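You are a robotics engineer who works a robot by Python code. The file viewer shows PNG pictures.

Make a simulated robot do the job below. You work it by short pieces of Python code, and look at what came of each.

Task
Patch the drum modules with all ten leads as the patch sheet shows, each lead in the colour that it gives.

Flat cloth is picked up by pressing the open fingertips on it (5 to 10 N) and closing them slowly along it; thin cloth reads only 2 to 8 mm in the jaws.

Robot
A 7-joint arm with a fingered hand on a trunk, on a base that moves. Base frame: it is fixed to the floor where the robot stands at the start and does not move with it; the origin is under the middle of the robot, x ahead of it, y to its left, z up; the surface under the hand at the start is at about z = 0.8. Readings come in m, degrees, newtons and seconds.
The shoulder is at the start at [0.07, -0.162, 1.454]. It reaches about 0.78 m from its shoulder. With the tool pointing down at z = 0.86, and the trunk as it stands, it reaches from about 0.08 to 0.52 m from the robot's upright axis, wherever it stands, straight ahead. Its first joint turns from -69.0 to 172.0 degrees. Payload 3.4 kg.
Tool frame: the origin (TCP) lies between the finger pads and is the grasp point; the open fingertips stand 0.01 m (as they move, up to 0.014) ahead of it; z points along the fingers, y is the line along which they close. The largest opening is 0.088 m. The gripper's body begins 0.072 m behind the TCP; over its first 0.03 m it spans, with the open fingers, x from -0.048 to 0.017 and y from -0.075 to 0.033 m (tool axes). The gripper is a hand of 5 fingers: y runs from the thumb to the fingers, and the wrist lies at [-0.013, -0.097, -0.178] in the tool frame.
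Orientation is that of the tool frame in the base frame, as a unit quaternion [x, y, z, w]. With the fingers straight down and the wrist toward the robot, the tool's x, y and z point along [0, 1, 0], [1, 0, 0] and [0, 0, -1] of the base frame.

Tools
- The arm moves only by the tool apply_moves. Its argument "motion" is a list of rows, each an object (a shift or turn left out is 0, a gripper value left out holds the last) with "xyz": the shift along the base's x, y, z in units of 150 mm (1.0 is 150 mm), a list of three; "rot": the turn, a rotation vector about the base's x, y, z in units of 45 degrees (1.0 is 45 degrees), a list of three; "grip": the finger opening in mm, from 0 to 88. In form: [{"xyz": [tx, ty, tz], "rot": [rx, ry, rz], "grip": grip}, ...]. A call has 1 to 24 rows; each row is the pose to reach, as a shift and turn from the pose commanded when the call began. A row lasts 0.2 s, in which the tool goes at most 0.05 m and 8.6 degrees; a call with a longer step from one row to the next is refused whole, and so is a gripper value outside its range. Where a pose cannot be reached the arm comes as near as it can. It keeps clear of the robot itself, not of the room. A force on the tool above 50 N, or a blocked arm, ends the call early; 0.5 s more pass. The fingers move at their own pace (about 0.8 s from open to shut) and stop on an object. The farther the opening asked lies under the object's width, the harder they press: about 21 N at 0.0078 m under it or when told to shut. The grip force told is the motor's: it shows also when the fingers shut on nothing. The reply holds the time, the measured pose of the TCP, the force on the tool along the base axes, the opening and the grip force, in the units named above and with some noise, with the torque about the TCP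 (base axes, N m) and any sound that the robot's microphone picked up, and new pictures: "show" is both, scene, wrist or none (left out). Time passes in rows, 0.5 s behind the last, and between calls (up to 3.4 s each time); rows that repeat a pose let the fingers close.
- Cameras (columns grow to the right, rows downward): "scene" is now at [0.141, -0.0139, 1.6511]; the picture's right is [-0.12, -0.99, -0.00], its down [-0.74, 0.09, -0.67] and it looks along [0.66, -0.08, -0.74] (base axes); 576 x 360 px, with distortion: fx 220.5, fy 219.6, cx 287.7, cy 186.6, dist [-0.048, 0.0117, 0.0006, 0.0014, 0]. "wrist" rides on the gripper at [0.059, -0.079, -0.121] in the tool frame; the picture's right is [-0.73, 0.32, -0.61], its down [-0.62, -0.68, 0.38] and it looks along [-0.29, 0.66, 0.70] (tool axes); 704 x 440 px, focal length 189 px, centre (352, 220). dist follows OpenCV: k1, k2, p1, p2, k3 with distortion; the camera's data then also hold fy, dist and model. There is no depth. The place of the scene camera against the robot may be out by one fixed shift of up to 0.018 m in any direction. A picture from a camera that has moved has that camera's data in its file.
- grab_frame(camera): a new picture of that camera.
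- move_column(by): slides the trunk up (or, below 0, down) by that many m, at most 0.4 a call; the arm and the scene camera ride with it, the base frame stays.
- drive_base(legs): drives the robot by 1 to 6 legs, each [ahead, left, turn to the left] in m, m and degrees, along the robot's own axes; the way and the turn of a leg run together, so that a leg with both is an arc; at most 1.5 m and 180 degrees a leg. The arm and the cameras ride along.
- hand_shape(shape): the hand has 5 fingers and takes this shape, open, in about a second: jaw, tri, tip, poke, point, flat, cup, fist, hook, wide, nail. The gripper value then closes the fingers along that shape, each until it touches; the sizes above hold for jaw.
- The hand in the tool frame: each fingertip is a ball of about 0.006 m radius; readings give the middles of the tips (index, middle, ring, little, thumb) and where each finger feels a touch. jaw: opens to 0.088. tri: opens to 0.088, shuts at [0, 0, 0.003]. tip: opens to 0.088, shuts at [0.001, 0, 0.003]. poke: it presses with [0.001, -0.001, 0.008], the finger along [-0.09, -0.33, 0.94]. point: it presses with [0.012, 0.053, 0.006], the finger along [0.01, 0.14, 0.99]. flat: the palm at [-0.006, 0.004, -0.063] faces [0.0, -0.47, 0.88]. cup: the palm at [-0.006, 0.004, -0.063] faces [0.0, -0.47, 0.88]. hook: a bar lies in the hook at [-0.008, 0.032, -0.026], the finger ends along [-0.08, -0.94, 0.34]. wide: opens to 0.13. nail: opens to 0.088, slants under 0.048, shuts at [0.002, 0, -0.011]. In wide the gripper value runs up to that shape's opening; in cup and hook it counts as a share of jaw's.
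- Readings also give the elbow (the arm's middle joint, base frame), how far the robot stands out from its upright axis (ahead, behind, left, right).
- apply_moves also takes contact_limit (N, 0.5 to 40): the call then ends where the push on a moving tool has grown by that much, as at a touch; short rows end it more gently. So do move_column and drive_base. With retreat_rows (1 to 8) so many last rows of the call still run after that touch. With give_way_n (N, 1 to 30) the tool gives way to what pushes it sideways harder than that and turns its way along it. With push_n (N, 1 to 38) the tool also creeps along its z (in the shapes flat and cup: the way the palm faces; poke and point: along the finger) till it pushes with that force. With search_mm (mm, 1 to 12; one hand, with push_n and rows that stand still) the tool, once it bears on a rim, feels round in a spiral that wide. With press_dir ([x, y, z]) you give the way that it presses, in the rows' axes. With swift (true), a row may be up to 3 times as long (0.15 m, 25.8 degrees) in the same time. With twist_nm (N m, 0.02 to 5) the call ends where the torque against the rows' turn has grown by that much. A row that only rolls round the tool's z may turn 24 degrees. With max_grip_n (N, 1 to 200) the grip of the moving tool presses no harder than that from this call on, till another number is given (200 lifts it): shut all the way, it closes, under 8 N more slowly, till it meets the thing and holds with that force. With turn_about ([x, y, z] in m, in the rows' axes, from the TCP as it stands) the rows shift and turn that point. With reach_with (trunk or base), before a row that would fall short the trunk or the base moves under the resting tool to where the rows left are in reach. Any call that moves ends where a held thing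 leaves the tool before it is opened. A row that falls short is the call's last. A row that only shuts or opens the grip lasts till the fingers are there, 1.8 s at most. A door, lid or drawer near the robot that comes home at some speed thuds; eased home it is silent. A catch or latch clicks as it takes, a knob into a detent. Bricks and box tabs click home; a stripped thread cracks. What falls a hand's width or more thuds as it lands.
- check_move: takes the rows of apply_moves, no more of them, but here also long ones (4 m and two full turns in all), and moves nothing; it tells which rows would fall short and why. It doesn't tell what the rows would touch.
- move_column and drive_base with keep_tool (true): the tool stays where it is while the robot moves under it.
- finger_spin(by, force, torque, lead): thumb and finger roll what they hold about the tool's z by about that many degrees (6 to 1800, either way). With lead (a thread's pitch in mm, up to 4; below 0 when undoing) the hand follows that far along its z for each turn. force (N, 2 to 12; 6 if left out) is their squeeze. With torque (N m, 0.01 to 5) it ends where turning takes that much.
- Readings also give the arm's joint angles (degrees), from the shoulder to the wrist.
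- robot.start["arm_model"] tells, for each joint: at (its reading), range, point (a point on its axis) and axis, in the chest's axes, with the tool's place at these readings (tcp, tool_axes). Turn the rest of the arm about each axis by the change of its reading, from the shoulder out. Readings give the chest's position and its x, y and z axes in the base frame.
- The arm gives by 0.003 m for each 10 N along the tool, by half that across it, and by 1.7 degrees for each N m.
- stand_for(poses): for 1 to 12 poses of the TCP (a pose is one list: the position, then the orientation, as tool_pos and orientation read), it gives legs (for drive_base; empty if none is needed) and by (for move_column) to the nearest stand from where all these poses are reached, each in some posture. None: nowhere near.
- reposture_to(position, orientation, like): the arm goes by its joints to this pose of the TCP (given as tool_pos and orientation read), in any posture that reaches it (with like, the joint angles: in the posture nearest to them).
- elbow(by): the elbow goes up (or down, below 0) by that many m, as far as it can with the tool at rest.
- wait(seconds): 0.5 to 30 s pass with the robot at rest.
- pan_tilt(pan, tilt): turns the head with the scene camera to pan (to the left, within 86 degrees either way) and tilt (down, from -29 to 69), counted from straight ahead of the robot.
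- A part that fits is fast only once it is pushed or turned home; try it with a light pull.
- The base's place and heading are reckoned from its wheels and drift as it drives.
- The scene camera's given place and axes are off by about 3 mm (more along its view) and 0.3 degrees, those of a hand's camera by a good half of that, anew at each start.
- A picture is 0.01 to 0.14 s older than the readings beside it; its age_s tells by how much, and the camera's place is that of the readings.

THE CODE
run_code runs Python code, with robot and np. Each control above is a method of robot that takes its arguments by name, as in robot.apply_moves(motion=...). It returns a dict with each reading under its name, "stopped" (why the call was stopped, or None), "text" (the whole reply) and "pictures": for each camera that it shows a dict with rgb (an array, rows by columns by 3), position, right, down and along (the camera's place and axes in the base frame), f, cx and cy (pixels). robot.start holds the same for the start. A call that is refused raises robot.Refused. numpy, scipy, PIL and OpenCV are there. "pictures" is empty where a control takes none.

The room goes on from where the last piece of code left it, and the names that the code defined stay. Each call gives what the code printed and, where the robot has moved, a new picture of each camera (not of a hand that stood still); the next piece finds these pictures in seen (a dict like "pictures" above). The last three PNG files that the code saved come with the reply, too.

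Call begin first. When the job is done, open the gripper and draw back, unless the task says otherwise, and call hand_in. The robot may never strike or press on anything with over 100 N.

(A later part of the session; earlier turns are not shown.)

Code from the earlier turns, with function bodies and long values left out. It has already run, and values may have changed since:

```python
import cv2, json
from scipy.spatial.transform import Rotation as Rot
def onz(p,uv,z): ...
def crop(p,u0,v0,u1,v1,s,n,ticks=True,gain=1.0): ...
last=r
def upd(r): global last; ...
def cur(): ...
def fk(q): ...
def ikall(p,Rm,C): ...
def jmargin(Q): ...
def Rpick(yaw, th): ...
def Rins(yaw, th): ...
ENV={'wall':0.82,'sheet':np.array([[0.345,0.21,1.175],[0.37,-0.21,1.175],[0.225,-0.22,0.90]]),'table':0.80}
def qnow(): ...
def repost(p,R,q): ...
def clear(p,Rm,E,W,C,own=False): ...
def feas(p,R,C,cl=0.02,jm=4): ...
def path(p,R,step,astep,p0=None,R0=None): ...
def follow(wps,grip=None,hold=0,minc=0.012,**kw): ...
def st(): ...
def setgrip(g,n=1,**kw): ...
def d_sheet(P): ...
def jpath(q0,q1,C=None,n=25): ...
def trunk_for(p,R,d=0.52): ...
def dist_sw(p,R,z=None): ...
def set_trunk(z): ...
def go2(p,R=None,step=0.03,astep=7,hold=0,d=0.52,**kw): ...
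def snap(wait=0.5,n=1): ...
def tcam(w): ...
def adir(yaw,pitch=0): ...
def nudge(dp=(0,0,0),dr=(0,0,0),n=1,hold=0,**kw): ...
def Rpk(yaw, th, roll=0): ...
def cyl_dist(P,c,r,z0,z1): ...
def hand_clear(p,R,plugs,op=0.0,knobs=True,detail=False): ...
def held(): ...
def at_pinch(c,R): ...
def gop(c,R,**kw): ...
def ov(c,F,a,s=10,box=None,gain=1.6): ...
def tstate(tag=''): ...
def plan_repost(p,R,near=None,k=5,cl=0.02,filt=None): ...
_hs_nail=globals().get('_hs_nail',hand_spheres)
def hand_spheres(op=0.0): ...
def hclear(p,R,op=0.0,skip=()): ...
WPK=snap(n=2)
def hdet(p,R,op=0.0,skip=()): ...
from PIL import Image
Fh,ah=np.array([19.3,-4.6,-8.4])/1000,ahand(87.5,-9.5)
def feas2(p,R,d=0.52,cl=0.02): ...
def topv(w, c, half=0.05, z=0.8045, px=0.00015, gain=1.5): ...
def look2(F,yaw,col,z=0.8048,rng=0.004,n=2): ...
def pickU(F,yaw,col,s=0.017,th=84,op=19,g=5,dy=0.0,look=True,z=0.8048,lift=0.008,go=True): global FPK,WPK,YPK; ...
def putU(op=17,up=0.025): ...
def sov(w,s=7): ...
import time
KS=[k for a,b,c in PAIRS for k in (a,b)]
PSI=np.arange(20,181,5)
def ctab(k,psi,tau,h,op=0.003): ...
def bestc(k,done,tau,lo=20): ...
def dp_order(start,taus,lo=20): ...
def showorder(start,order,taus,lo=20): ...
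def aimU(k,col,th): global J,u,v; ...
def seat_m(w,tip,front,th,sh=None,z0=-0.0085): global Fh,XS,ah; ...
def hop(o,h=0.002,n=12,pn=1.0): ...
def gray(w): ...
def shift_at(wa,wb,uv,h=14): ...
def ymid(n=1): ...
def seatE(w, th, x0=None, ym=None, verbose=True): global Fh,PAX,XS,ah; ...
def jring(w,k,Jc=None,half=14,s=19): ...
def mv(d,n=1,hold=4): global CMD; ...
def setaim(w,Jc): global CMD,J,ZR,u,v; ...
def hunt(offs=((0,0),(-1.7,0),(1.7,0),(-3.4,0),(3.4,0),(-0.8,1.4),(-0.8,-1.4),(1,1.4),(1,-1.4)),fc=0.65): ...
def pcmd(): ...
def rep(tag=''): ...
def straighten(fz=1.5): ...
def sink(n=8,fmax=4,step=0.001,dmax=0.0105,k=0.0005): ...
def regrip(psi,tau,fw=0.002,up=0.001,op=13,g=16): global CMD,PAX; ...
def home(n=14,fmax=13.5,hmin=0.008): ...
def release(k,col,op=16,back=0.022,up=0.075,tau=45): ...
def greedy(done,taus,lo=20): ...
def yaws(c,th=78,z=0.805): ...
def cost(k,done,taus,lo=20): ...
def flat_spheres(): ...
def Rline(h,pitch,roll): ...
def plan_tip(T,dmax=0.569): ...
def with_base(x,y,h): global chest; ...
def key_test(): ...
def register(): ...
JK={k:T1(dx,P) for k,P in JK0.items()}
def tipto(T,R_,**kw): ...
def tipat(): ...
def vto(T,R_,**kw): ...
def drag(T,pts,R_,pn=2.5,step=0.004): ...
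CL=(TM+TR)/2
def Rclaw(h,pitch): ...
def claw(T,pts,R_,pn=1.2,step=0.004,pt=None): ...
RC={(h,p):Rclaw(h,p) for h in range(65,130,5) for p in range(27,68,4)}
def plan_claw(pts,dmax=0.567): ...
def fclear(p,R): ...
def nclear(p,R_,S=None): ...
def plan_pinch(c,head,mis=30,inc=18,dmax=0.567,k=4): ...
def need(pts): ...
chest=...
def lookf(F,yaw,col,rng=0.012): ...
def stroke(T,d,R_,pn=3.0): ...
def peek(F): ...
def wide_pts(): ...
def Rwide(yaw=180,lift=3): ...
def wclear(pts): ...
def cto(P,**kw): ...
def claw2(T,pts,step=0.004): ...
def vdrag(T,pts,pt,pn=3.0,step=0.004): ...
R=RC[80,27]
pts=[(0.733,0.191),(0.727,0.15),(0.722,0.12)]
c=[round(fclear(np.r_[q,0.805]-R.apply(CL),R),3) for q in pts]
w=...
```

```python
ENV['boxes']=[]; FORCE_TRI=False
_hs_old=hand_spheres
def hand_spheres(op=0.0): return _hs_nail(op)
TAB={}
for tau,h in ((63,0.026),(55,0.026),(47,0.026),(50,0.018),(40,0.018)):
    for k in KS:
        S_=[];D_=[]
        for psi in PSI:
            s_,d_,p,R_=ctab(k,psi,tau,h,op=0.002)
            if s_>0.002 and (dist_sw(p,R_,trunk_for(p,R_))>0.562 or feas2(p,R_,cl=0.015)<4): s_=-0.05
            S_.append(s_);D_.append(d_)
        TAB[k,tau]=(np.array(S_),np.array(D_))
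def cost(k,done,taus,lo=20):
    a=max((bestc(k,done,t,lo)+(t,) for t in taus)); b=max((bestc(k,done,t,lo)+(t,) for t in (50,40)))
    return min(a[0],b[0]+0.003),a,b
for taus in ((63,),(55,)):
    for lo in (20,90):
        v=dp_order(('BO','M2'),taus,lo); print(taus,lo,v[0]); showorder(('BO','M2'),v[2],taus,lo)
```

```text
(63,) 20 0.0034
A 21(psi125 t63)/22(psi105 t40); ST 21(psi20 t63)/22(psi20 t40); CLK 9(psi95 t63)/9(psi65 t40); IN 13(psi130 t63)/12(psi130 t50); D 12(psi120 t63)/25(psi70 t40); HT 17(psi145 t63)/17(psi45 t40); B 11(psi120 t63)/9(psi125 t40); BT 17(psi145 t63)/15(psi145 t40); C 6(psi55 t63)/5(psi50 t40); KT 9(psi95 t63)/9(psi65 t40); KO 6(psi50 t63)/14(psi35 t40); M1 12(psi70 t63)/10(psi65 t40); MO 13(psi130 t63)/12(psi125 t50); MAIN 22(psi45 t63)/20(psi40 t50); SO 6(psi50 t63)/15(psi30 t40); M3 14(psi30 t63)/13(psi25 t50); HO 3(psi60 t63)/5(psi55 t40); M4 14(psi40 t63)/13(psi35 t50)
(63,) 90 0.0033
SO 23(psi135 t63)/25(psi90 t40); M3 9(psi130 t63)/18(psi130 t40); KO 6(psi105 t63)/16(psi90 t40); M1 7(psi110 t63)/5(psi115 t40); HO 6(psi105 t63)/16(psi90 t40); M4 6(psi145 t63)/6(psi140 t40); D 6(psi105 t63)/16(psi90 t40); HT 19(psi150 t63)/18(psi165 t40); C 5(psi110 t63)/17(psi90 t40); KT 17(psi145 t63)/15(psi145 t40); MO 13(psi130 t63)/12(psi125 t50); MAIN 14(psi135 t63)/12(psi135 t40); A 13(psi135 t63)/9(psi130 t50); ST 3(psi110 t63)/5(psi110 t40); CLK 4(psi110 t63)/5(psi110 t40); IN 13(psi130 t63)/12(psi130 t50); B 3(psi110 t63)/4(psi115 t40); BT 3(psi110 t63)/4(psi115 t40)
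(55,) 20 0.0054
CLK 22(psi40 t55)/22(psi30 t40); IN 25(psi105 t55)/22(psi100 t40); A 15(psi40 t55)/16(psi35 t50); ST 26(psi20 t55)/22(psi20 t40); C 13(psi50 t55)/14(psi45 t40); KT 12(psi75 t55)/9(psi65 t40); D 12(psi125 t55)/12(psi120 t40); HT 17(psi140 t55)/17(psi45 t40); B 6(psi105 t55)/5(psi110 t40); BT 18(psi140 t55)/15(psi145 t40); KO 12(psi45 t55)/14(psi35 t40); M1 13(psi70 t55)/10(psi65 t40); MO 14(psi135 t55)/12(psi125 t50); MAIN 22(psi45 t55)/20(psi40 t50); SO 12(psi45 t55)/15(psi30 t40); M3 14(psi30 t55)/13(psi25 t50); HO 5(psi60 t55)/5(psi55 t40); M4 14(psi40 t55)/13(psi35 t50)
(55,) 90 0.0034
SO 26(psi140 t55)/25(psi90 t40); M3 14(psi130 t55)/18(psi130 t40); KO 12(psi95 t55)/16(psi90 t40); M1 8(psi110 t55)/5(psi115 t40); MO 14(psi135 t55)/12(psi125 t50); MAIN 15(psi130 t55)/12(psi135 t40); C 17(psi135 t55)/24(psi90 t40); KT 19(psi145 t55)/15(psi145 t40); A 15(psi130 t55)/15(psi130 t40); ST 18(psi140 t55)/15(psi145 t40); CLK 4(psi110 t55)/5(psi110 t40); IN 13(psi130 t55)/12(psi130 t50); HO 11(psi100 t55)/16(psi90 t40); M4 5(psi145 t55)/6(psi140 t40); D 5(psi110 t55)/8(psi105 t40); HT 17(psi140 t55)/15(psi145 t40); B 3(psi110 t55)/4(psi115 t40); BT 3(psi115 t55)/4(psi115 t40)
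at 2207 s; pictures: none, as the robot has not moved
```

```python
_ds=d_sheet
def d_sheet(P):
    P=np.asarray(P,float); d=_ds(P)
    for y in (-0.125,0.125):
        z=np.clip(P[...,2],0.8,1.15); xr=0.389-(z-0.8)*0.07; d=np.minimum(d,np.sqrt(np.maximum(P[...,0]-xr,0)**2+(P[...,1]-y)**2+(P[...,2]-z)**2+np.maximum(0.2+(z-0.88)*0.55-P[...,0],0)**2))
    return d
follow(path(cur()[0]+[-0.04,-0.04,0.0],R,0.015,5)); upd(robot.move_column(by=0.17)); upd(robot.hand_shape(shape='nail')); setgrip(18,n=4); st()
w=snap(n=3); Image.fromarray(topv(w,(0.66,-0.03),0.14,px=0.00035)).save('o.png')
def track(q,wps,C):
    # follow the poses by least joint motion; returns worst joint margin, worst clearance, last q
    mm=[];cc=[]
    for p,R_ in wps:
        Rm=R_.as_matrix(); Q,E,W=ikall(np.array(p,float),Rm,C)
        if not len(Q): return -99,-1,q
        m=jmargin(Q); d=np.degrees(np.abs(Q-q)); sc=(d**2).sum(1)+np.maximum(12-m,0)**2*3; i=sc.argmin()
        if d[i].max()>40: return -50,-1,q
        q=Q[i]; mm.append(m[i]); cc.append(clear(np.array(p,float),Rm,E[i:i+1],W,C,own=True)[0])
    return min(mm),min(cc),q
def dense(keys,step=0.02,astep=5):
    out=[keys[0]]
    for a,b in zip(keys[:-1],keys[1:]): out+=path(b[0],b[1],step,astep,a[0],a[1])
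    return out
def plan_seq(keys,zs=(1.12,1.18,1.25,1.32),top=4):
    C=chest(); wps=dense(keys); res=[]
    for z in zs:
        if max(dist_sw(p,R_,z) for p,R_ in wps)>0.564: continue
        Cz=(np.r_[C[0][:2],z],C[1]); Q,E=feas(keys[0][0],keys[0][1],Cz,cl=0.02,jm=8)
        for q in Q[::5]:
            m,c,qe=track(q,wps,Cz); res.append((min(m,15)+min(c,0.04)*400,z,m,c,q,qe))
    res.sort(key=lambda t:-t[0])
    for r_ in res[:top]: print('  z %.2f margin %.0f clear %.3f'%r_[1:4],np.round(np.degrees(r_[4])),'->',np.round(np.degrees(r_[5])))
    return res
K=lambda c,R_:(at_pinch(c,R_),R_)
keys=[K((0.70,-0.035,0.81),Rpick(55,66)),K((0.68,-0.03,0.90),Rpick(65,66)),K((0.63,-0.02,0.95),Rpick(135,75)),K((0.57,0.0,0.95),Rpick(215,95)),K(JK['CLK']+[0,0,0.06],Rins(50,55)),K(JK['CLK']+[0,0,0.018],Rins(50,50))]
t0=time.time(); res=plan_seq(keys); print(time.time()-t0)
```

```text
t 2214.4 p [0.6578, 0.0399, 1.0154] F [-0.1, -0.2, 0.5] grip 0.0175 0.0 J [-48.0, 61.9, 73.8, 83.5, 43.1, -63.8, 37.3] elb [0.707, -0.3445, 1.0913] chest z 1.1782 clr 0.028 
  z 1.18 margin 7 clear -0.040 [ 71.  45. 136.  49.  23.  44. -51.] -> [  73.   18.  115.   80.   -9.  -49. -156.]
  z 1.12 margin 8 clear -0.044 [ 57.  33.  97.  61. -98. -65. 101.] -> [  73.   15.  102.   88.  -15.  -56. -141.]
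  z 1.18 margin 8 clear -0.047 [  50.   35.  103.   49. -101.  -61.  112.] -> [  64.   15.  106.   80.   -7.  -51. -143.]
  z 1.18 margin 7 clear -0.047 [ 39.  35.  87.  49. -78. -72. 112.] -> [  64.   15.  106.   80.   -7.  -51. -143.]
1.6919536590576172
at 2215 s; pictures: scene, wrist, o.png
```

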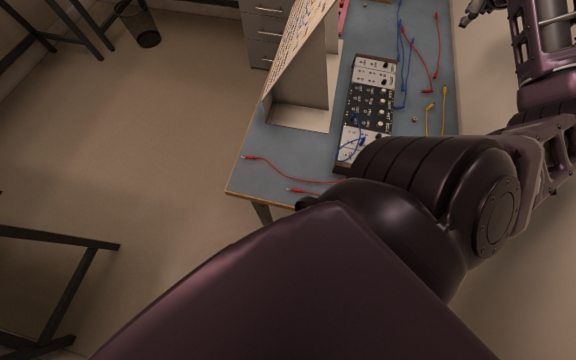

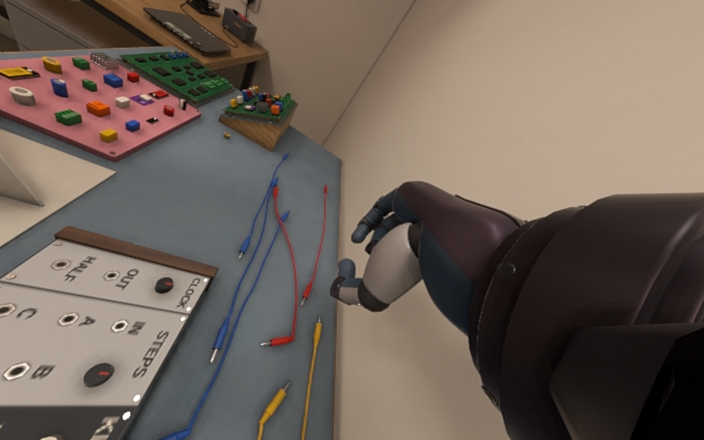

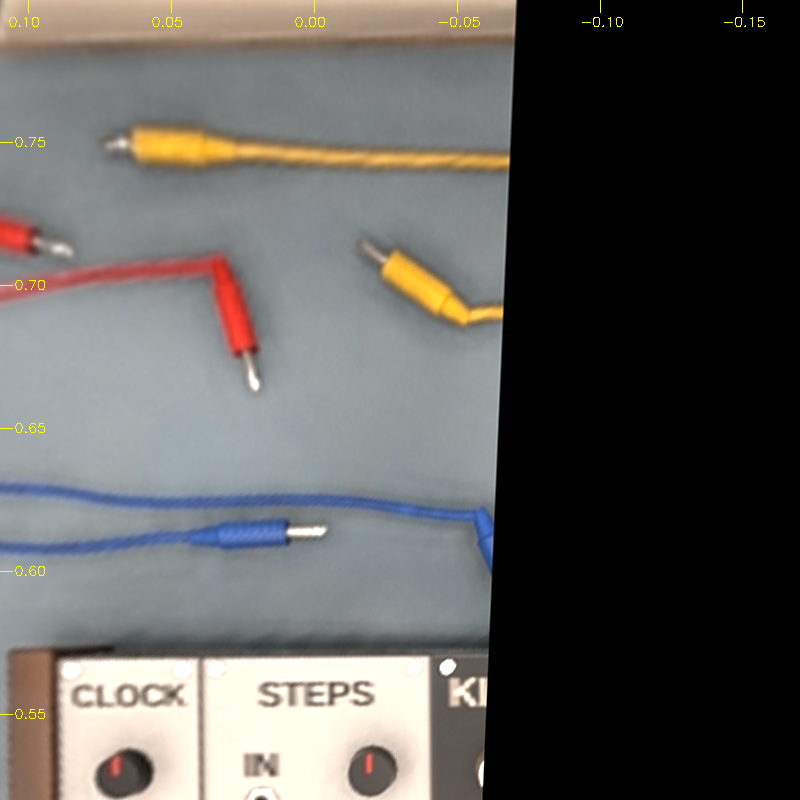

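```python
keys=[K((0.68,-0.06,0.86),Rpick(55,68)),K((0.70,-0.035,0.805),Rpick(55,68)),K((0.68,-0.035,0.90),Rpick(60,68)),K((0.64,-0.03,0.94),Rpick(130,80)),K((0.59,-0.02,0.95),Rpick(205,90))]
res=plan_seq(keys,zs=(1.12,1.18,1.25),top=6)
print([round(hclear(*k,0.008)[0],3) for k in keys])
F=np.array([0.7095,-0.025,0.8048]); F,yaw,rms,w=look2(F,55,'y',rng=0.008); Image.fromarray(IML).save('o.png')
```

```text
z 1.12 margin 3 clear 0.067 [-19. 107. -37.  77. -87.  73.  -6.] -> [ -15.  129.  -68.   83. -124.  -29.  -93.]
  z 1.12 margin 3 clear 0.067 [-41. 119. -37.  77. -66.  56. -10.] -> [ -15.  129.  -68.   83. -124.  -29.  -93.]
  z 1.12 margin 1 clear 0.062 [-57. 130. -44.  77. -39.  43. -23.] -> [ -15.  129.  -68.   83. -124.  -29.  -93.]
  z 1.18 margin 8 clear -0.031 [ 49.  27.  90.  70. -86. -73.  97.] -> [ 104.   43.  108.   82.  -66.  -70. -105.]
  z 1.12 margin -50 clear -1.000 [ 63.  28.  92.  77.  82.  68. -91.] -> [  60.   28.   80.   95.  124.   75. -171.]
  z 1.12 margin -50 clear -1.000 [123.  50. 136.  77. -39.  43. -23.] -> [ 170.   48.  113.   96. -145.    4.  -34.]
[0.065, 0.01, 0.078, 0.098, 0.095]
  plug [ 0.7072 -0.0266  0.8048] yaw 55.0 rms 0.08 | edge [0.4 0.2] -0.2
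at 2215 s; pictures: scene, wrist, o.png
```

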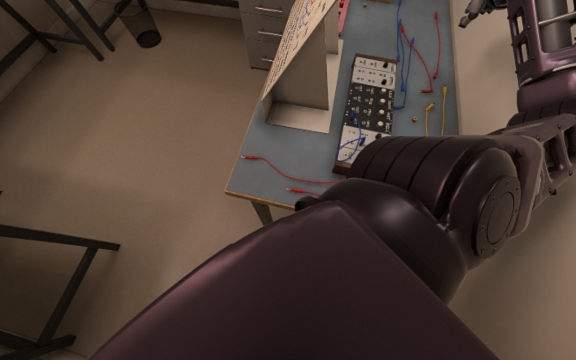

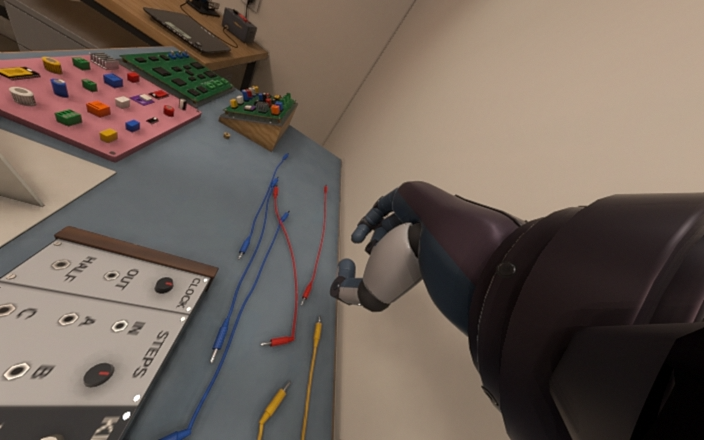

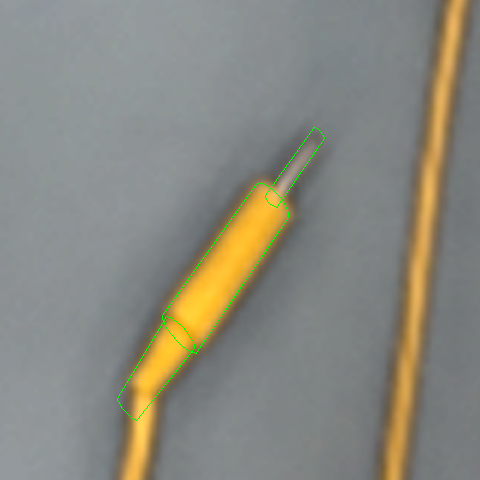

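```python
p_,R_=K((0.64,-0.03,0.98),Rpick(130,80))
pl=plan_repost(p_,R_,near=[-25,118,-50,75,-90,20,-50],k=4,filt=lambda q:q[2]<0 and q[4]<0 and q[6]<20)
```

```text
q [  11.  121.  -65.   95. -109.   38.  -59.] clear -0.050 zmin 0.944 box [ 0.29 -0.03  0.95] [0.66 0.12 1.12]
  q [  18.  120.  -66.   95. -111.   42.  -61.] clear -0.050 zmin 0.949 box [ 0.29 -0.03  0.96] [0.66 0.12 1.13]
  q [  31.  117.  -70.   95. -114.   49.  -65.] clear -0.050 zmin 0.956 box [ 0.28 -0.03  0.97] [0.66 0.12 1.15]
  q [ -15.  129.  -61.   95. -105.   19.  -47.] clear -0.050 zmin 0.910 box [ 0.32 -0.03  0.93] [0.66 0.12 1.08]
at 2215 s; pictures: none, as the robot has not moved
```

```python
import heapq
def qpose(q,C=None):
    C=C or chest(); t,Rt,pts,axs=fk(q); return C[0]+C[1]@t,Rot.from_matrix(C[1]@Rt)
def graph_repost(goals,hubs,minc=0.025,zmin=0.925,sub=7,dq=130):
    # goals: list of q; hubs: list of poses
    C=chest(); N=[qnow()]
    for p,R_ in hubs:
        Q,E=feas(p,R_,C,cl=0.035,jm=10); N+=list(Q[::sub])
    g0=len(N); N+=list(goals); N=np.array(N); pq=[(0,0,(0,))]; done=set(); cache={}
    while pq:
        c,i,pth=heapq.heappop(pq)
        if i in done: continue
        if len(pth)>1:
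            cc,zz,ps=jpath(N[pth[-2]],N[i],C,n=14)
            if cc<minc or zz<zmin: continue
        done.add(i)
        if i>=g0: return [N[j] for j in pth[1:]]
        if len(pth)>4: continue
        D=np.degrees(np.abs(N-N[i]))
        for j in np.where(D.max(1)<190)[0]:
            if j not in done: heapq.heappush(pq,(c+120+(D[j]**2).sum()/150,j,pth+(j,)))
    return None
def run_repost(qs):
    for q in qs:
        cc,zz,ps=jpath(qnow(),q)
        if cc<0.015 or zz<0.915: print('  stop: clear %.3f z %.3f'%(cc,zz)); return False
        p,R_=qpose(q); repost(p,R_,q); print('  asked',np.round(np.degrees(q)),'got',last['joint angles'],last['stopped'] or '')
    return True
set_trunk(1.20)
Q,E=feas(p_,R_,chest(),cl=0.03,jm=8); G=[q for q in Q if q[2]<0 and q[4]<0 and q[6]<0.3 and q[0]<0.3]; print(len(G))
hubs=[K((0.62,0.02,1.0),Rpick(170,85)),K((0.62,-0.02,1.0),Rpick(140,80)),K((0.60,0.0,1.02),Rpick(200,90))]
t0=time.time(); qs=graph_repost(G[::2],hubs); print(time.time()-t0)
if qs is not None:
    q0=qnow()
    for q in qs: c,z,ps=jpath(q0,q); print(np.round(np.degrees(q)),'%.3f %.3f'%(c,z),np.round(ps.min(0),2),np.round(ps.max(0),2)); q0=q
```

```text
13
1.5581693649291992
at 2217 s; pictures: scene, wrist
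```

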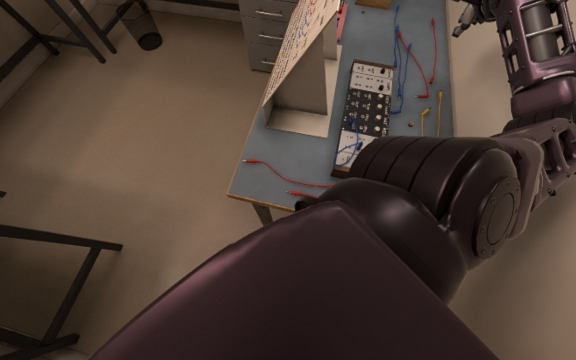

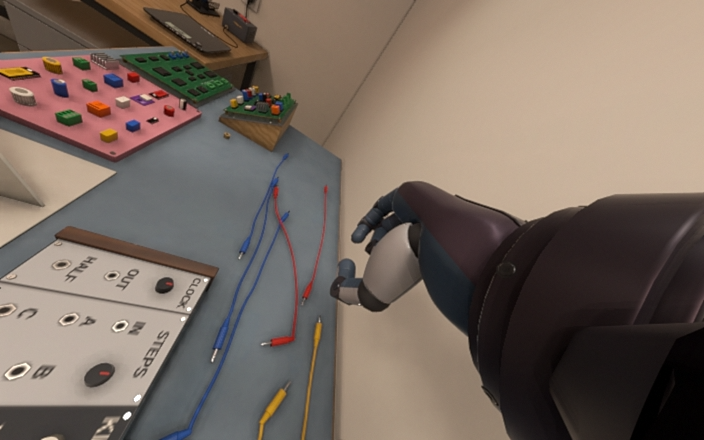

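```python
R=cur()[1]; follow(path(at_pinch((0.58,0.13,1.02),R),R,0.02,5)); st()
hubs=[cur(),K((0.60,0.06,1.02),Rpick(170,85)),K((0.62,-0.02,1.0),Rpick(140,80)),K((0.58,0.05,1.02),Rpick(200,90))]
Q,E=feas(p_,R_,chest(),cl=0.03,jm=8); G=[q for q in Q if q[2]<0 and q[4]<0 and q[6]<0.3 and q[0]<0.3]
def showqs(qs):
    if qs is None: print('none'); return
    q0=qnow()
    for q in qs: c,z,ps=jpath(q0,q); print(np.round(np.degrees(q)),'%.3f %.3f'%(c,z),np.round(ps.min(0),2),np.round(ps.max(0),2)); q0=q
t0=time.time(); qs=graph_repost(G[::2],hubs); print(time.time()-t0); showqs(qs)
```

```text
t 2219.1 p [0.5814, 0.1358, 1.0101] F [-1.4, 1.0, 1.0] grip 0.0175 0.0 J [-41.5, 91.0, 29.3, 53.0, 62.7, -38.5, 53.5] elb [0.626, -0.2593, 1.1969] chest z 1.2016 clr 0.089 
0.5471599102020264
[-49. 138. -63.  95. -56. -10. -72.] 0.061 0.932 [ 0.5  -0.03  0.95] [0.64 0.14 1.02]
at 2219 s; pictures: scene, wrist
```

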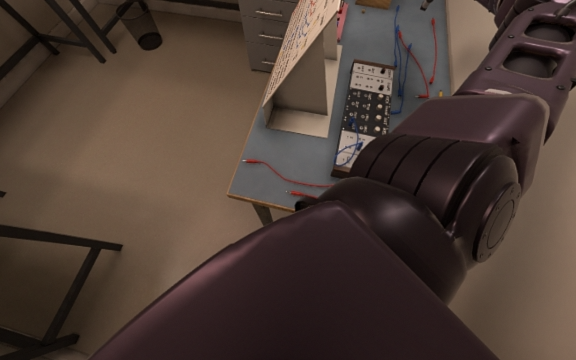

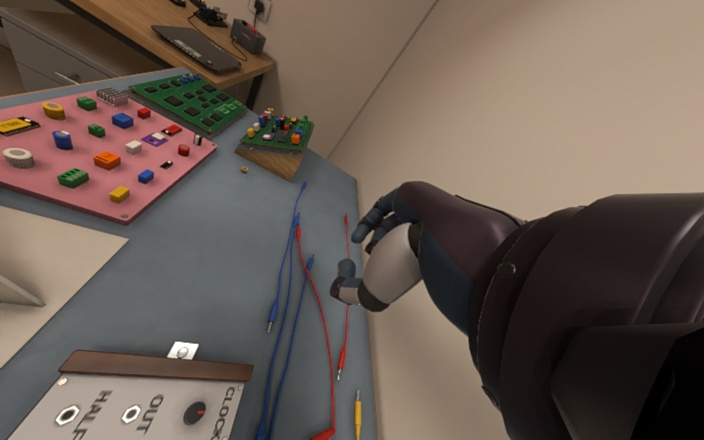

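```python
if run_repost(qs):
    gop((0.66,-0.045,0.92),Rpick(90,72),step=0.025); st()
    gop((0.67,-0.06,0.865),Rpick(55,68),step=0.02); st()
    print(pickU(F,yaw,'y',s=0.0185,th=68,op=18,go=False)); Image.fromarray(IML).save('o.png'); st(); print(hclear(*cur(),0.009))
```

```text
asked [-49. 138. -63.  95. -56. -10. -72.] got [-49.4, 138.6, -63.1, 95.4, -55.6, -10.5, -72.1] 
Traceback (most recent call last):
  File "code282", line 2, in <module>
    gop((0.66,-0.045,0.92),Rpick(90,72),step=0.025); st()
    ~~~^^^^^^^^^^^^^^^^^^^^^^^^^^^^^^^^^^^^^^^^^^^^
Short: would fall short: row 2, 3, 4, 5, 6 (row 2: joint 1, 7 at its end (1 is at the shoulder); short by 0.007 m and 3.0 degrees; another posture of the arm reaches the last pose; with reach_with the robot looks for a place from which the rows are in reach)
at 2225 s; pictures: scene, wrist
```

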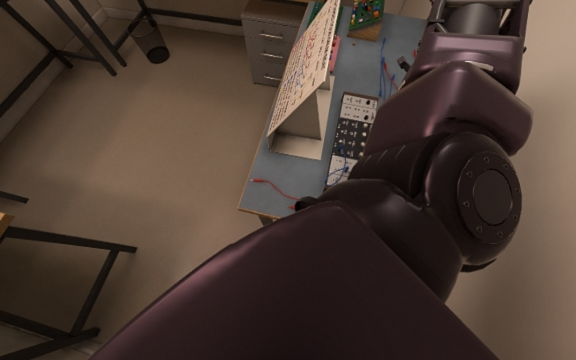

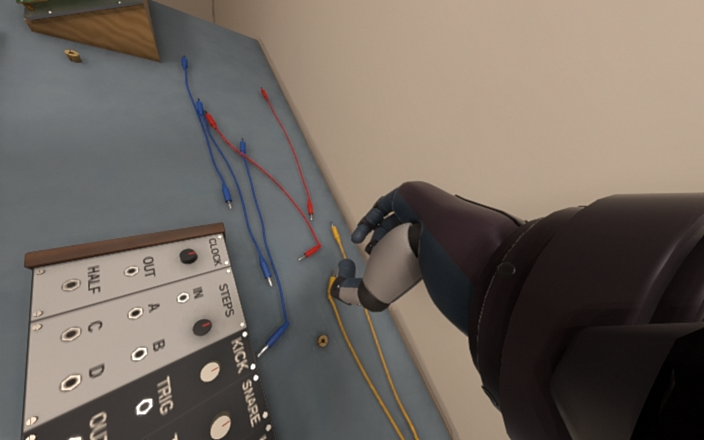

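```python
st()
def to_posture(p_,R_,near,filt=None,hubs=None,run=True,zmin=0.925,k=12):
    Q,E=feas(p_,R_,chest(),cl=0.03,jm=8); G=[q for q in Q if filt is None or filt(np.degrees(q))]
    if not G: print('no goal'); return False
    G=sorted(G,key=lambda q:np.abs(np.degrees(q)-near).max())[:k]
    qs=graph_repost(G,hubs or [cur(),(p_,R_)],zmin=zmin); showqs(qs)
    return run_repost(qs) if (qs is not None and run) else qs
print(to_posture(*K((0.67,-0.06,0.97),Rpick(55,68)),near=[-25,110,-40,80,-80,55,-10],filt=lambda q:q[5]>25 and q[2]<0))
st()
```

```text
t 2225.4 p [0.6415, -0.0284, 0.9681] F [-0.4, 0.0, 0.4] grip 0.0175 0.2 J [-66.8, 119.3, -33.8, 82.5, 20.8, -15.6, -154.6] elb [0.5219, -0.2254, 1.3761] chest z 1.3421 clr 0.100 
[  43.   96.  -98.   82. -134.   40.  -45.] 0.072 0.950 [ 0.63 -0.09  0.96] [ 0.66 -0.03  1.  ]
[  68.   82. -121.   62.  -98.   73.   -3.] 0.069 0.940 [ 0.64 -0.06  0.95] [ 0.68 -0.03  0.97]
  asked [  43.   96.  -98.   82. -134.   40.  -45.] got [31.9, 97.7, -87.0, 83.7, -132.9, 40.4, -44.4] 
  asked [  68.   82. -121.   62.  -98.   73.   -3.] got [57.9, 82.1, -109.6, 62.6, -100.2, 73.5, -2.6] 
True
t 2230.4 p [0.6721, -0.062, 0.9505] F [-0.4, 0.2, 0.8] grip 0.0175 0.1 J [57.9, 82.1, -109.6, 62.6, -100.2, 73.5, -2.6] elb [0.6057, -0.2517, 1.2915] chest z 1.3376 clr 0.098
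at 2230 s; pictures: scene, wrist
```

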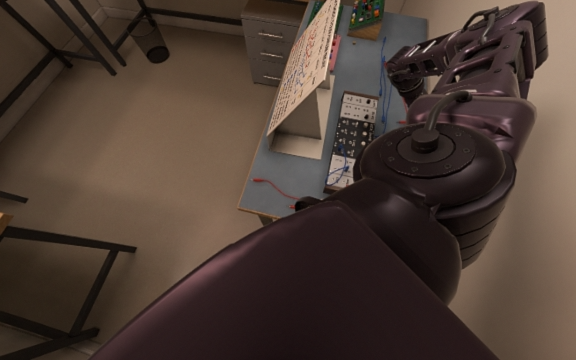

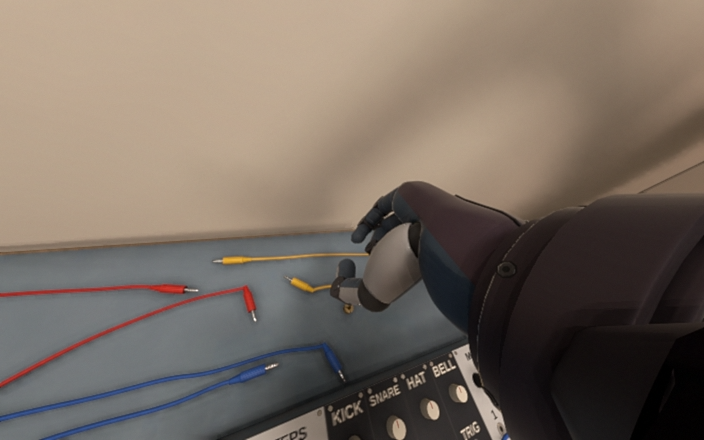

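```python
NUT=np.ravel(onz(snap(n=2),np.array([348.,310.]),0.804))[:2]*0+[0.657,-0.098]
_hc=hand_clear
def hand_clear(p,R,plugs,op=0.0,knobs=True,detail=False):
    out=_hc(p,R,plugs,op,knobs,True); S=hand_spheres(op); P=p+R.apply(S[:,:3]); out['nut']=(cyl_dist(P,NUT,0.008,0.79,0.811)-S[:,3]).min()
    if detail: return out
    k=min(out,key=out.get); return out[k],k
R=Rpick(yaw,68); print({k:round(v_*1000) for k,v_ in hdet(F-adir(yaw)*0.0185-R.apply([0.002,0,-0.0082]),R,0.009).items()})
ok=pickU(F,yaw,'y',s=0.0185,th=68,op=18); st()
w=snap(n=3); ims=[IML,crop(WPK,300,210,380,290,6,None,gain=1.4,ticks=False),crop(w,300,210,380,290,6,None,gain=1.4,ticks=False)]; Image.fromarray(np.hstack(ims)).save('o.png')
```

```text
{'BO': 139, 'M2': 183, 'knob': 47, 'case': 36, 'sheet': 138, 'wall': 65, 'nut': 12, 'tips': 97, 'table': 1}
  plug [ 0.7068 -0.0272  0.8048] yaw 55.0 rms 0.11 | edge [ 0.6 -0.3] -1.4
  down -1.1  shut -1.4 w 7.1 f 3.5 Fz 2.0 sep 19.3 I[  2.8   7.2 -10.6] T[  2.5 -12.  -12.5] t0[-0.6 -5.3  0.6] t4[-2.2  3.7  2.2]
  lift w 5.8 f 2.9 Fz 0.1 sep 18.8 I[ 3.3  6.6 -9.7] T[  2.5 -12.  -12.5] t0[-1.3 -3.5  0.2] t4[-0.5  5.2  1.8]
t 2246.2 p [0.6978, -0.0425, 0.8018] F [-0.1, -0.5, -0.7] grip 0.0058 2.9 J [47.0, 77.1, -102.3, 47.8, -95.8, 69.3, -11.8] elb [0.5907, -0.2538, 1.1341] chest z 1.205 clr 0.072
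at 2247 s; pictures: scene, wrist, o.png
```

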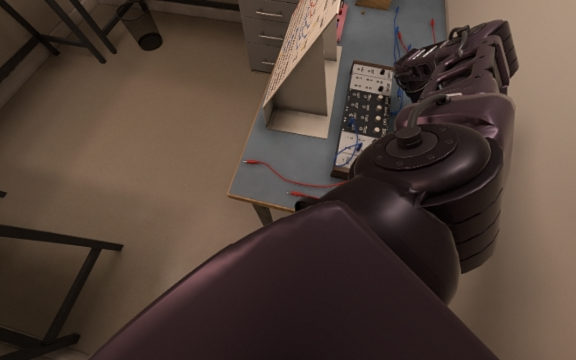

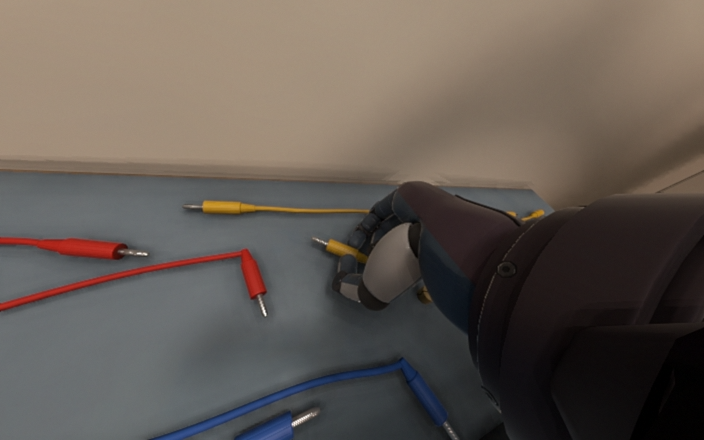

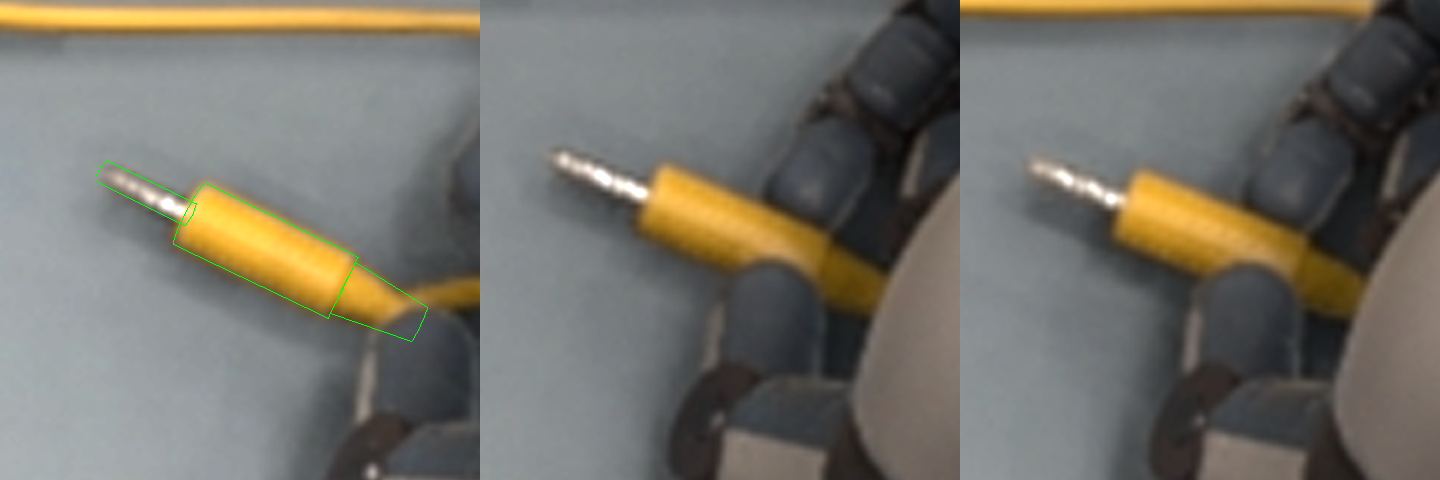

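```python
ims=[]
for g in (5,7):
    upd(robot.apply_moves(motion=[{'grip':0}]*4,max_grip_n=g)); w=snap(n=2); tstate('g%d'%g); ims.append(crop(w,300,210,380,290,6,None,gain=1.4,ticks=False))
    if last['grasp_force']>4.4: break
Image.fromarray(np.hstack(ims)).save('o.png')
```

```text
g5 w 5.8 f 3.0 Fz 0.0 sep 18.8 I[ 3.3  6.6 -9.7] T[  2.5 -12.  -12.5] t0[-1.7 -2.8 -0.1] t4[0.1 5.7 2.1]
g7 w 5.8 f 2.5 Fz -0.3 sep 18.8 I[ 3.3  6.6 -9.7] T[  2.5 -12.  -12.5] t0[-1.6 -3.5 -0.3] t4[-0.6  4.8  3. ]
at 2250 s; pictures: scene, wrist, o.png
```

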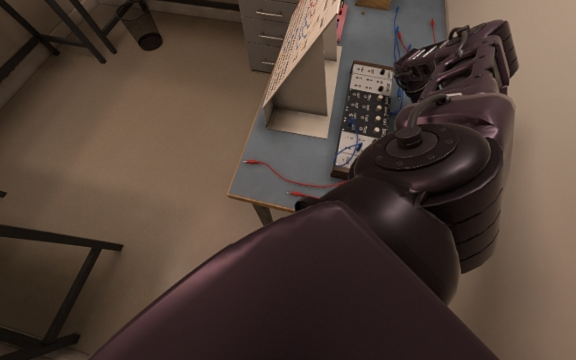

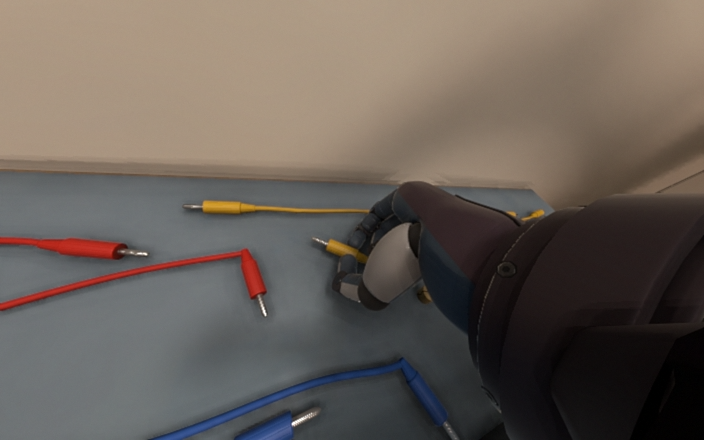

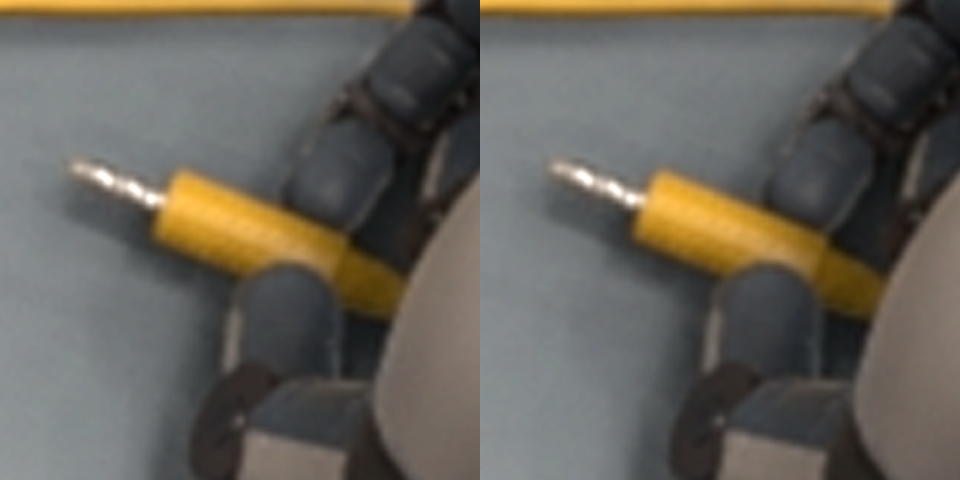

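```python
def pickU(F,yaw,col,s=0.0185,th=82,op=18,g=5,dy=0.0,look=True,z=0.8048,lift=0.008,go=True,push=2.5,roll=0):
    global WPK,FPK,YPK
    R=Rpk(yaw,th,roll); c=F-adir(yaw)*s; pt=c-R.apply([0.002,dy,-0.0082])
    if look:
        pl=F-adir(yaw)*0.036-R.apply([0.002,dy,-0.0082])+[0,0,0.016]
        if np.linalg.norm(cur()[0]-pl)>0.035: go2(pl+[0,0,0.02],R,grip=op)
        go2(pl,R,grip=op); F2,y2,rms,w=look2(F,yaw,col,z=z)
        if np.linalg.norm(F2-F)>0.006 or abs((y2-yaw+180)%360-180)>14 or rms>0.36: print('  fit differs'); FPK,YPK=F2,y2; return None
        F,yaw=F2,y2; R=Rpk(yaw,th,roll); c=F-adir(yaw)*s; pt=c-R.apply([0.002,dy,-0.0082])
    FPK,YPK=F,yaw
    if not go: return None
    go2(pt+[0,0,0.015],R,grip=op); go2(pt+[0,0,0.007],R,step=0.006,hold=2)
    r=nudge([0,0,-0.011],n=5,contact_limit=2.5)
    upd(robot.apply_moves(motion=[{}]*4,push_n=push,press_dir=[0,0,-1])); dz=(cur()[0][2]-pt[2])*1000; print('  down %.1f'%dz,end='')
    if dz>3.5: print(' stands on something'); WPK=snap(n=2); nudge([0,0,0.015],n=3); return False
    upd(robot.apply_moves(motion=[{'grip':0}]*4,push_n=push,press_dir=[0,0,-1],max_grip_n=g)); tstate('  shut %.1f'%((cur()[0][2]-pt[2])*1000))
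    WPK=snap(wait=0,n=2)
    r=nudge([0,0,lift],n=3,hold=2); tstate('  lift')
    return r['stopped'] is None and held()
ims=[]
for th,push in ((68,4.5),(75,3.0)):
    putU(op=18,up=0.016); ok=pickU(FPK,YPK,'y',th=th,push=push); w=snap(n=2); ims.append(crop(w,300,210,380,290,6,None,gain=1.4,ticks=False))
    if not ok or last['grasp_force']>4.2: break
print(th,push); Image.fromarray(np.hstack(ims)).save('o.png')
```

```text
plug [ 0.7058 -0.0254  0.8048] yaw 58.7 rms 0.14 | edge [ 0.5 -0.5] -1.8
  down -0.2  shut -1.3 w 5.9 f 4.0 Fz 2.8 sep 20.4 I[  3.    7.8 -10.3] T[  1.9 -12.5 -11.5] t0[-1.8 -3.   0.9] t4[-0.5  5.3  1.1]
  lift w 4.8 f 3.1 Fz 0.2 sep 19.5 I[ 2.2  6.9 -9.3] T[  1.9 -12.5 -11.5] t0[-0.5 -3.8 -1.6] t4[0.  5.4 1.5]
  plug [ 0.7027 -0.0259  0.8048] yaw 61.8 rms 0.12 | edge [ 0.1 -0.5] -0.7
  down -1.9  shut -2.1 w 5.4 f 2.8 Fz 2.2 sep 19.4 I[  3.2   7.4 -10.3] T[  2.5 -11.9 -12.3] t0[-2.4 -2.9  0.2] t4[-1.4  5.1  1.7]
  lift w 4.0 f 2.9 Fz 0.1 sep 18.5 I[  3.2   7.4 -10.3] T[  2.  -11.  -11.5] t0[-0.2 -4.   1.5] t4[0.5 4.5 1.7]
75 3.0
at 2276 s; pictures: scene, wrist, o.png
```

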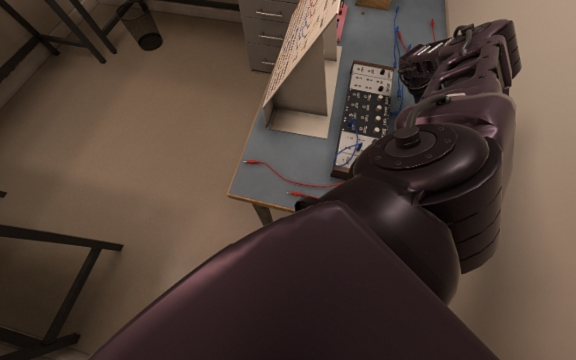

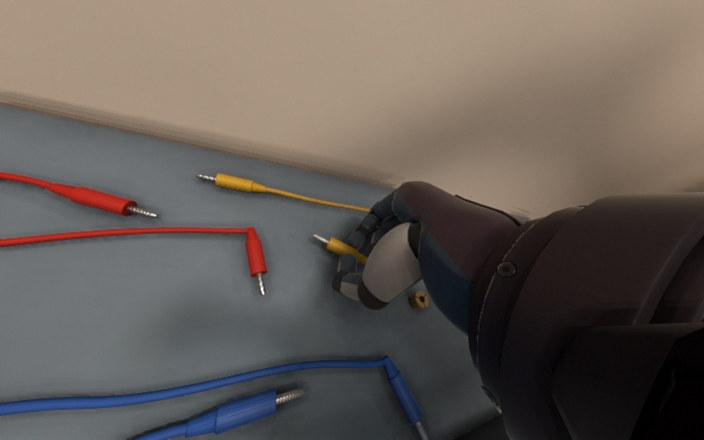

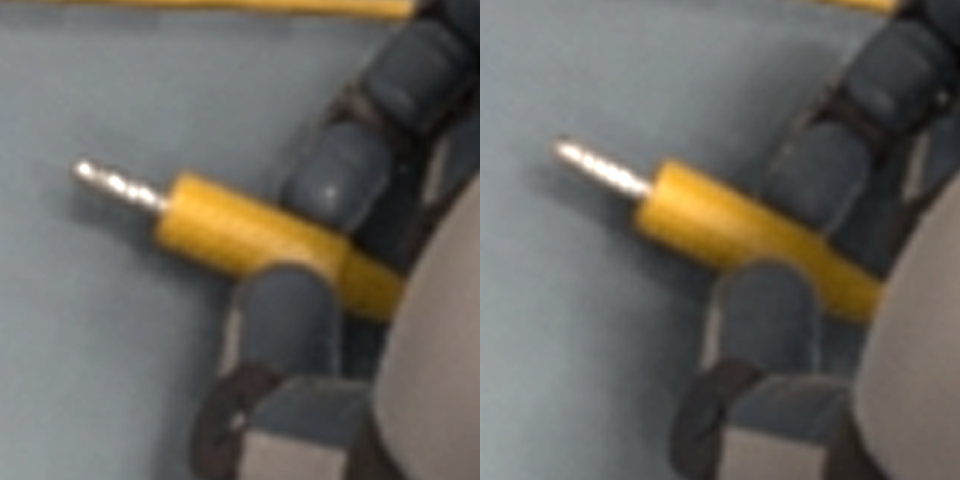

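```python
ims=[]
for th,push in ((68,1.2),(82,2.0)):
    putU(op=18,up=0.016); ok=pickU(FPK,YPK,'y',th=th,push=push); w=snap(n=2); ims.append(crop(w,300,210,380,290,6,None,gain=1.4,ticks=False))
    if not ok or last['grasp_force']>4.2: break
print(th,push); Image.fromarray(np.hstack(ims)).save('o.png')
```

```text
plug [ 0.7008 -0.022   0.8048] yaw 63.8 rms 0.12 | edge [ 0.6 -0.5] -2.0
  down 0.2  shut -0.7 w 5.2 f 5.3 Fz 1.0 sep 18.1 I[  3.9   7.2 -10.3] T[  2.4 -10.8 -12. ] t0[-1.9 -4.2  0.9] t4[-0.4  3.4  2.6]
  lift w 5.4 f 5.0 Fz -0.5 sep 18.1 I[  3.9   7.2 -10.3] T[  2.4 -10.8 -12. ] t0[-0.7 -3.1 -0.4] t4[-0.9  4.7  0.8]
68 1.2
at 2289 s; pictures: scene, wrist, o.png
```

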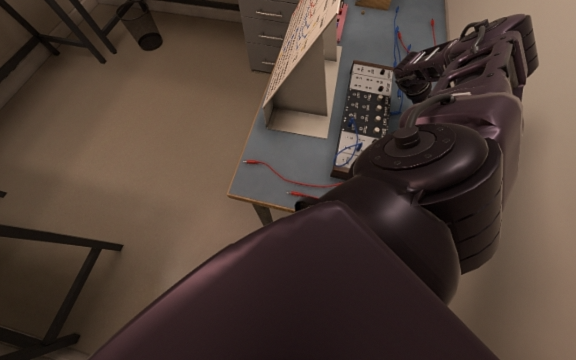

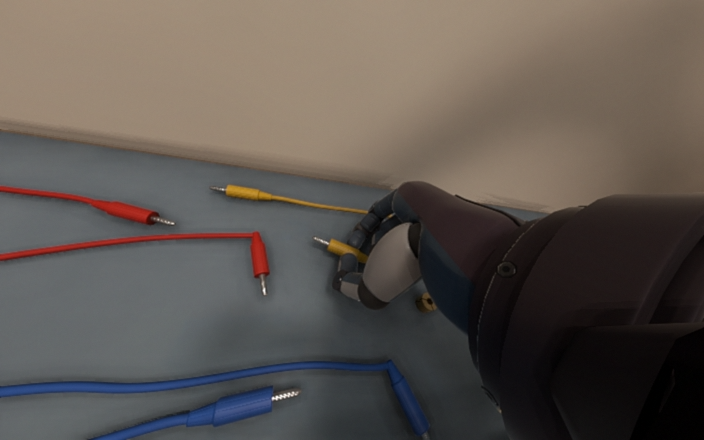

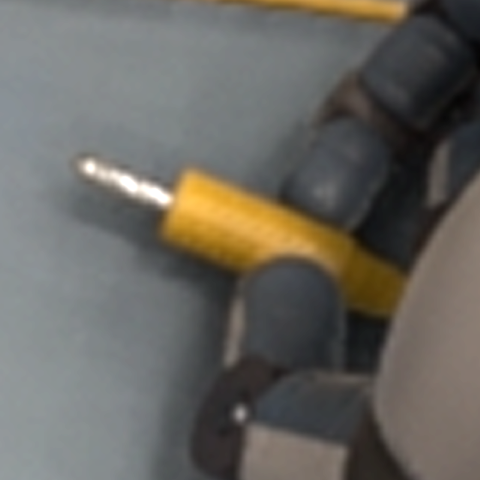

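```python
TH=68; XS=np.array([19.,-8.5,-5.]); ims=[seatE(w,TH)]; XS0=XS.copy()
def carry(keys,step=0.02,astep=5,fixed=True):
    for c,R_ in keys:
        if fixed: follow(path(at_pinch(c,R_),R_,step,astep))
        else: gop(c,R_,step=step,astep=astep)
        w=snap(n=2); ims.append(ov(tcam(w),Fh,ah,s=10,box=(305,220,369,274))); print('  ',np.round(c,3),'w %.1f f %.1f'%(last['grip_width']*1000,last['grasp_force']),last['joint angles'])
        if not held(): print('LOST'); return False
    return True
def sheet_of(ims,n=4,s=0.6):
    ims=[cv2.resize(i,(int(640*s),int(540*s))) for i in ims]; ims+=[ims[0]*0]*(-len(ims)%n if len(ims)>n else 0)
    Image.fromarray(np.vstack([np.hstack(ims[i:i+n]) for i in range(0,len(ims),n)])).save('o.png')
try: carry([((0.685,-0.035,0.90),Rpick(66,68)),((0.64,-0.03,0.94),Rpick(125,78)),((0.60,-0.01,0.96),Rpick(180,88))])
finally: sheet_of(ims)
```

```text
seat front [19.9 -3.8 -3.1] z -10.1 phi -6.2 ym -1.8 tip [32.8 -5.3  2.1] n 37 rms 0.72
   [ 0.685 -0.035  0.9  ] w 5.4 f 5.3 [53.4, 92.9, -92.2, 71.2, -111.8, 79.0, -14.4]
   [ 0.64 -0.03  0.94] w 4.8 f 5.0 [50.5, 109.4, -87.7, 94.0, -126.2, 54.1, -55.4]
   [ 0.6  -0.01  0.96] w 4.7 f 5.4 [42.2, 111.0, -81.4, 86.9, -104.4, 24.6, -125.0]
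at 2298 s; pictures: scene, wrist, o.png
```

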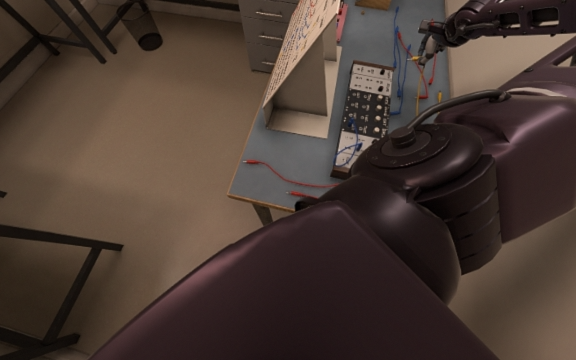

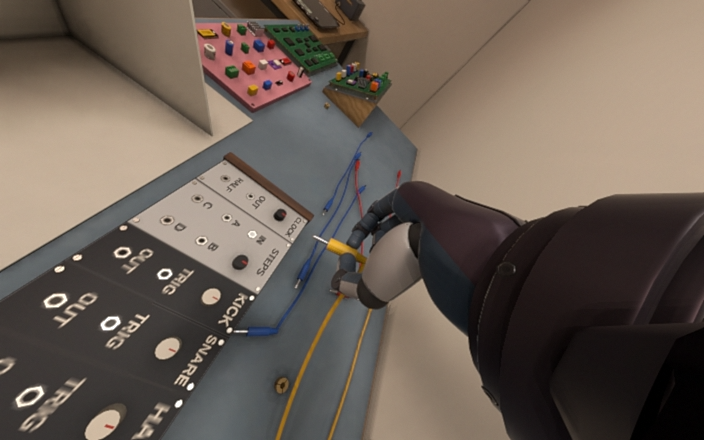

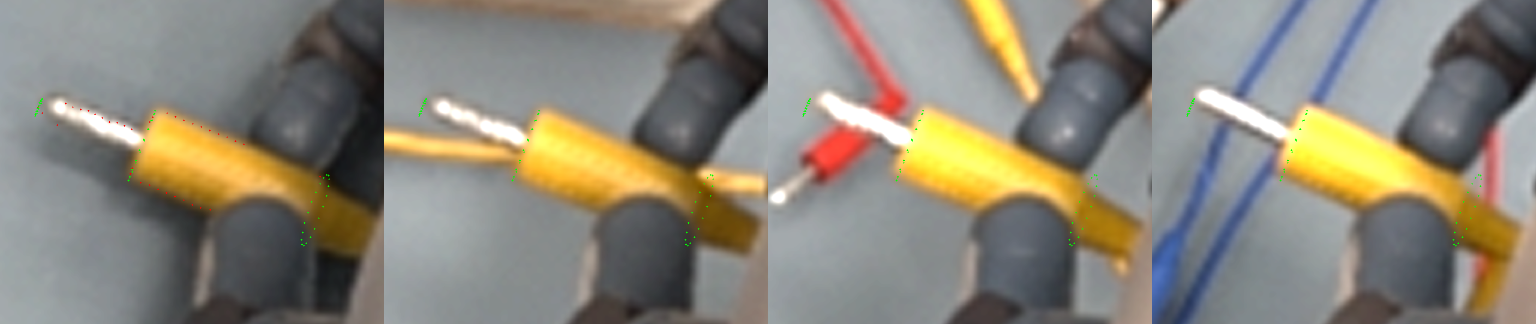

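```python
RES={}
for psi in (45,70,100):
    R1=Rins(psi,58); keys=[cur(),K((0.55,0.02,0.96),Rins((psi+20)/2+10,25)),K(JK['CLK']+[0,0,0.06],R1),K(JK['CLK']+[0,0,0.026],R1),K(JK['CLK']+[0,0,0.018],Rins(psi,50))]
    print(psi,[hclear(*k,0.003) for k in keys[2:]]); RES[psi]=plan_seq(keys,zs=(1.205,1.28),top=3)
```

```text
45 [(0.0321, 'sheet'), (0.015, 'case'), (0.0085, 'case')]
  z 1.28 margin 35 clear 0.034 [ 33. 102. -85.  79.  60. -14.  75.] -> [ 39.  70. -89.  60.  -5. -35.  70.]
  z 1.28 margin 17 clear 0.034 [-22.  48.  52.  79.  40. -64.  15.] -> [  7.  33.  31.  60.  -4. -29. -30.]
  z 1.28 margin 19 clear 0.034 [-26.  50.  50.  79.  42. -62.  18.] -> [  6.  35.  27.  60.  -5. -30. -25.]
70 [(0.039, 'knob'), (0.005, 'knob'), (0.0082, 'knob')]
  z 1.28 margin 17 clear 0.056 [-22.  48.  52.  79.  40. -64.  15.] -> [ -4.  46.  19.  55.  69. -17. -89.]
  z 1.28 margin 19 clear 0.056 [-26.  50.  50.  79.  42. -62.  18.] -> [ -6.  52.   7.  55.  71. -10. -78.]
  z 1.28 margin 21 clear 0.033 [-45.  60.  46.  79.  53. -50.  32.] -> [ -5.  60. -12.  55.  12.  -2.  -1.]
100 [(0.0433, 'knob'), (0.0097, 'knob'), (0.0028, 'knob')]
  z 1.21 margin 29 clear 0.065 [-10. 118. -61.  86. 112.   1.  42.] -> [ 12.  80. -55.  47.  21.  37.   4.]
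  z 1.21 margin 13 clear 0.065 [-35. 126. -59.  86. 100.  19.  72.] -> [ -1.  77. -33.  47.   6.  36.  11.]
  z 1.21 margin 17 clear 0.029 [-46.  60.  60.  86.  54. -64.  28.] -> [   1.   51.   36.   47.   94.  -56. -136.]
at 2298 s; pictures: none, as the robot has not moved
```

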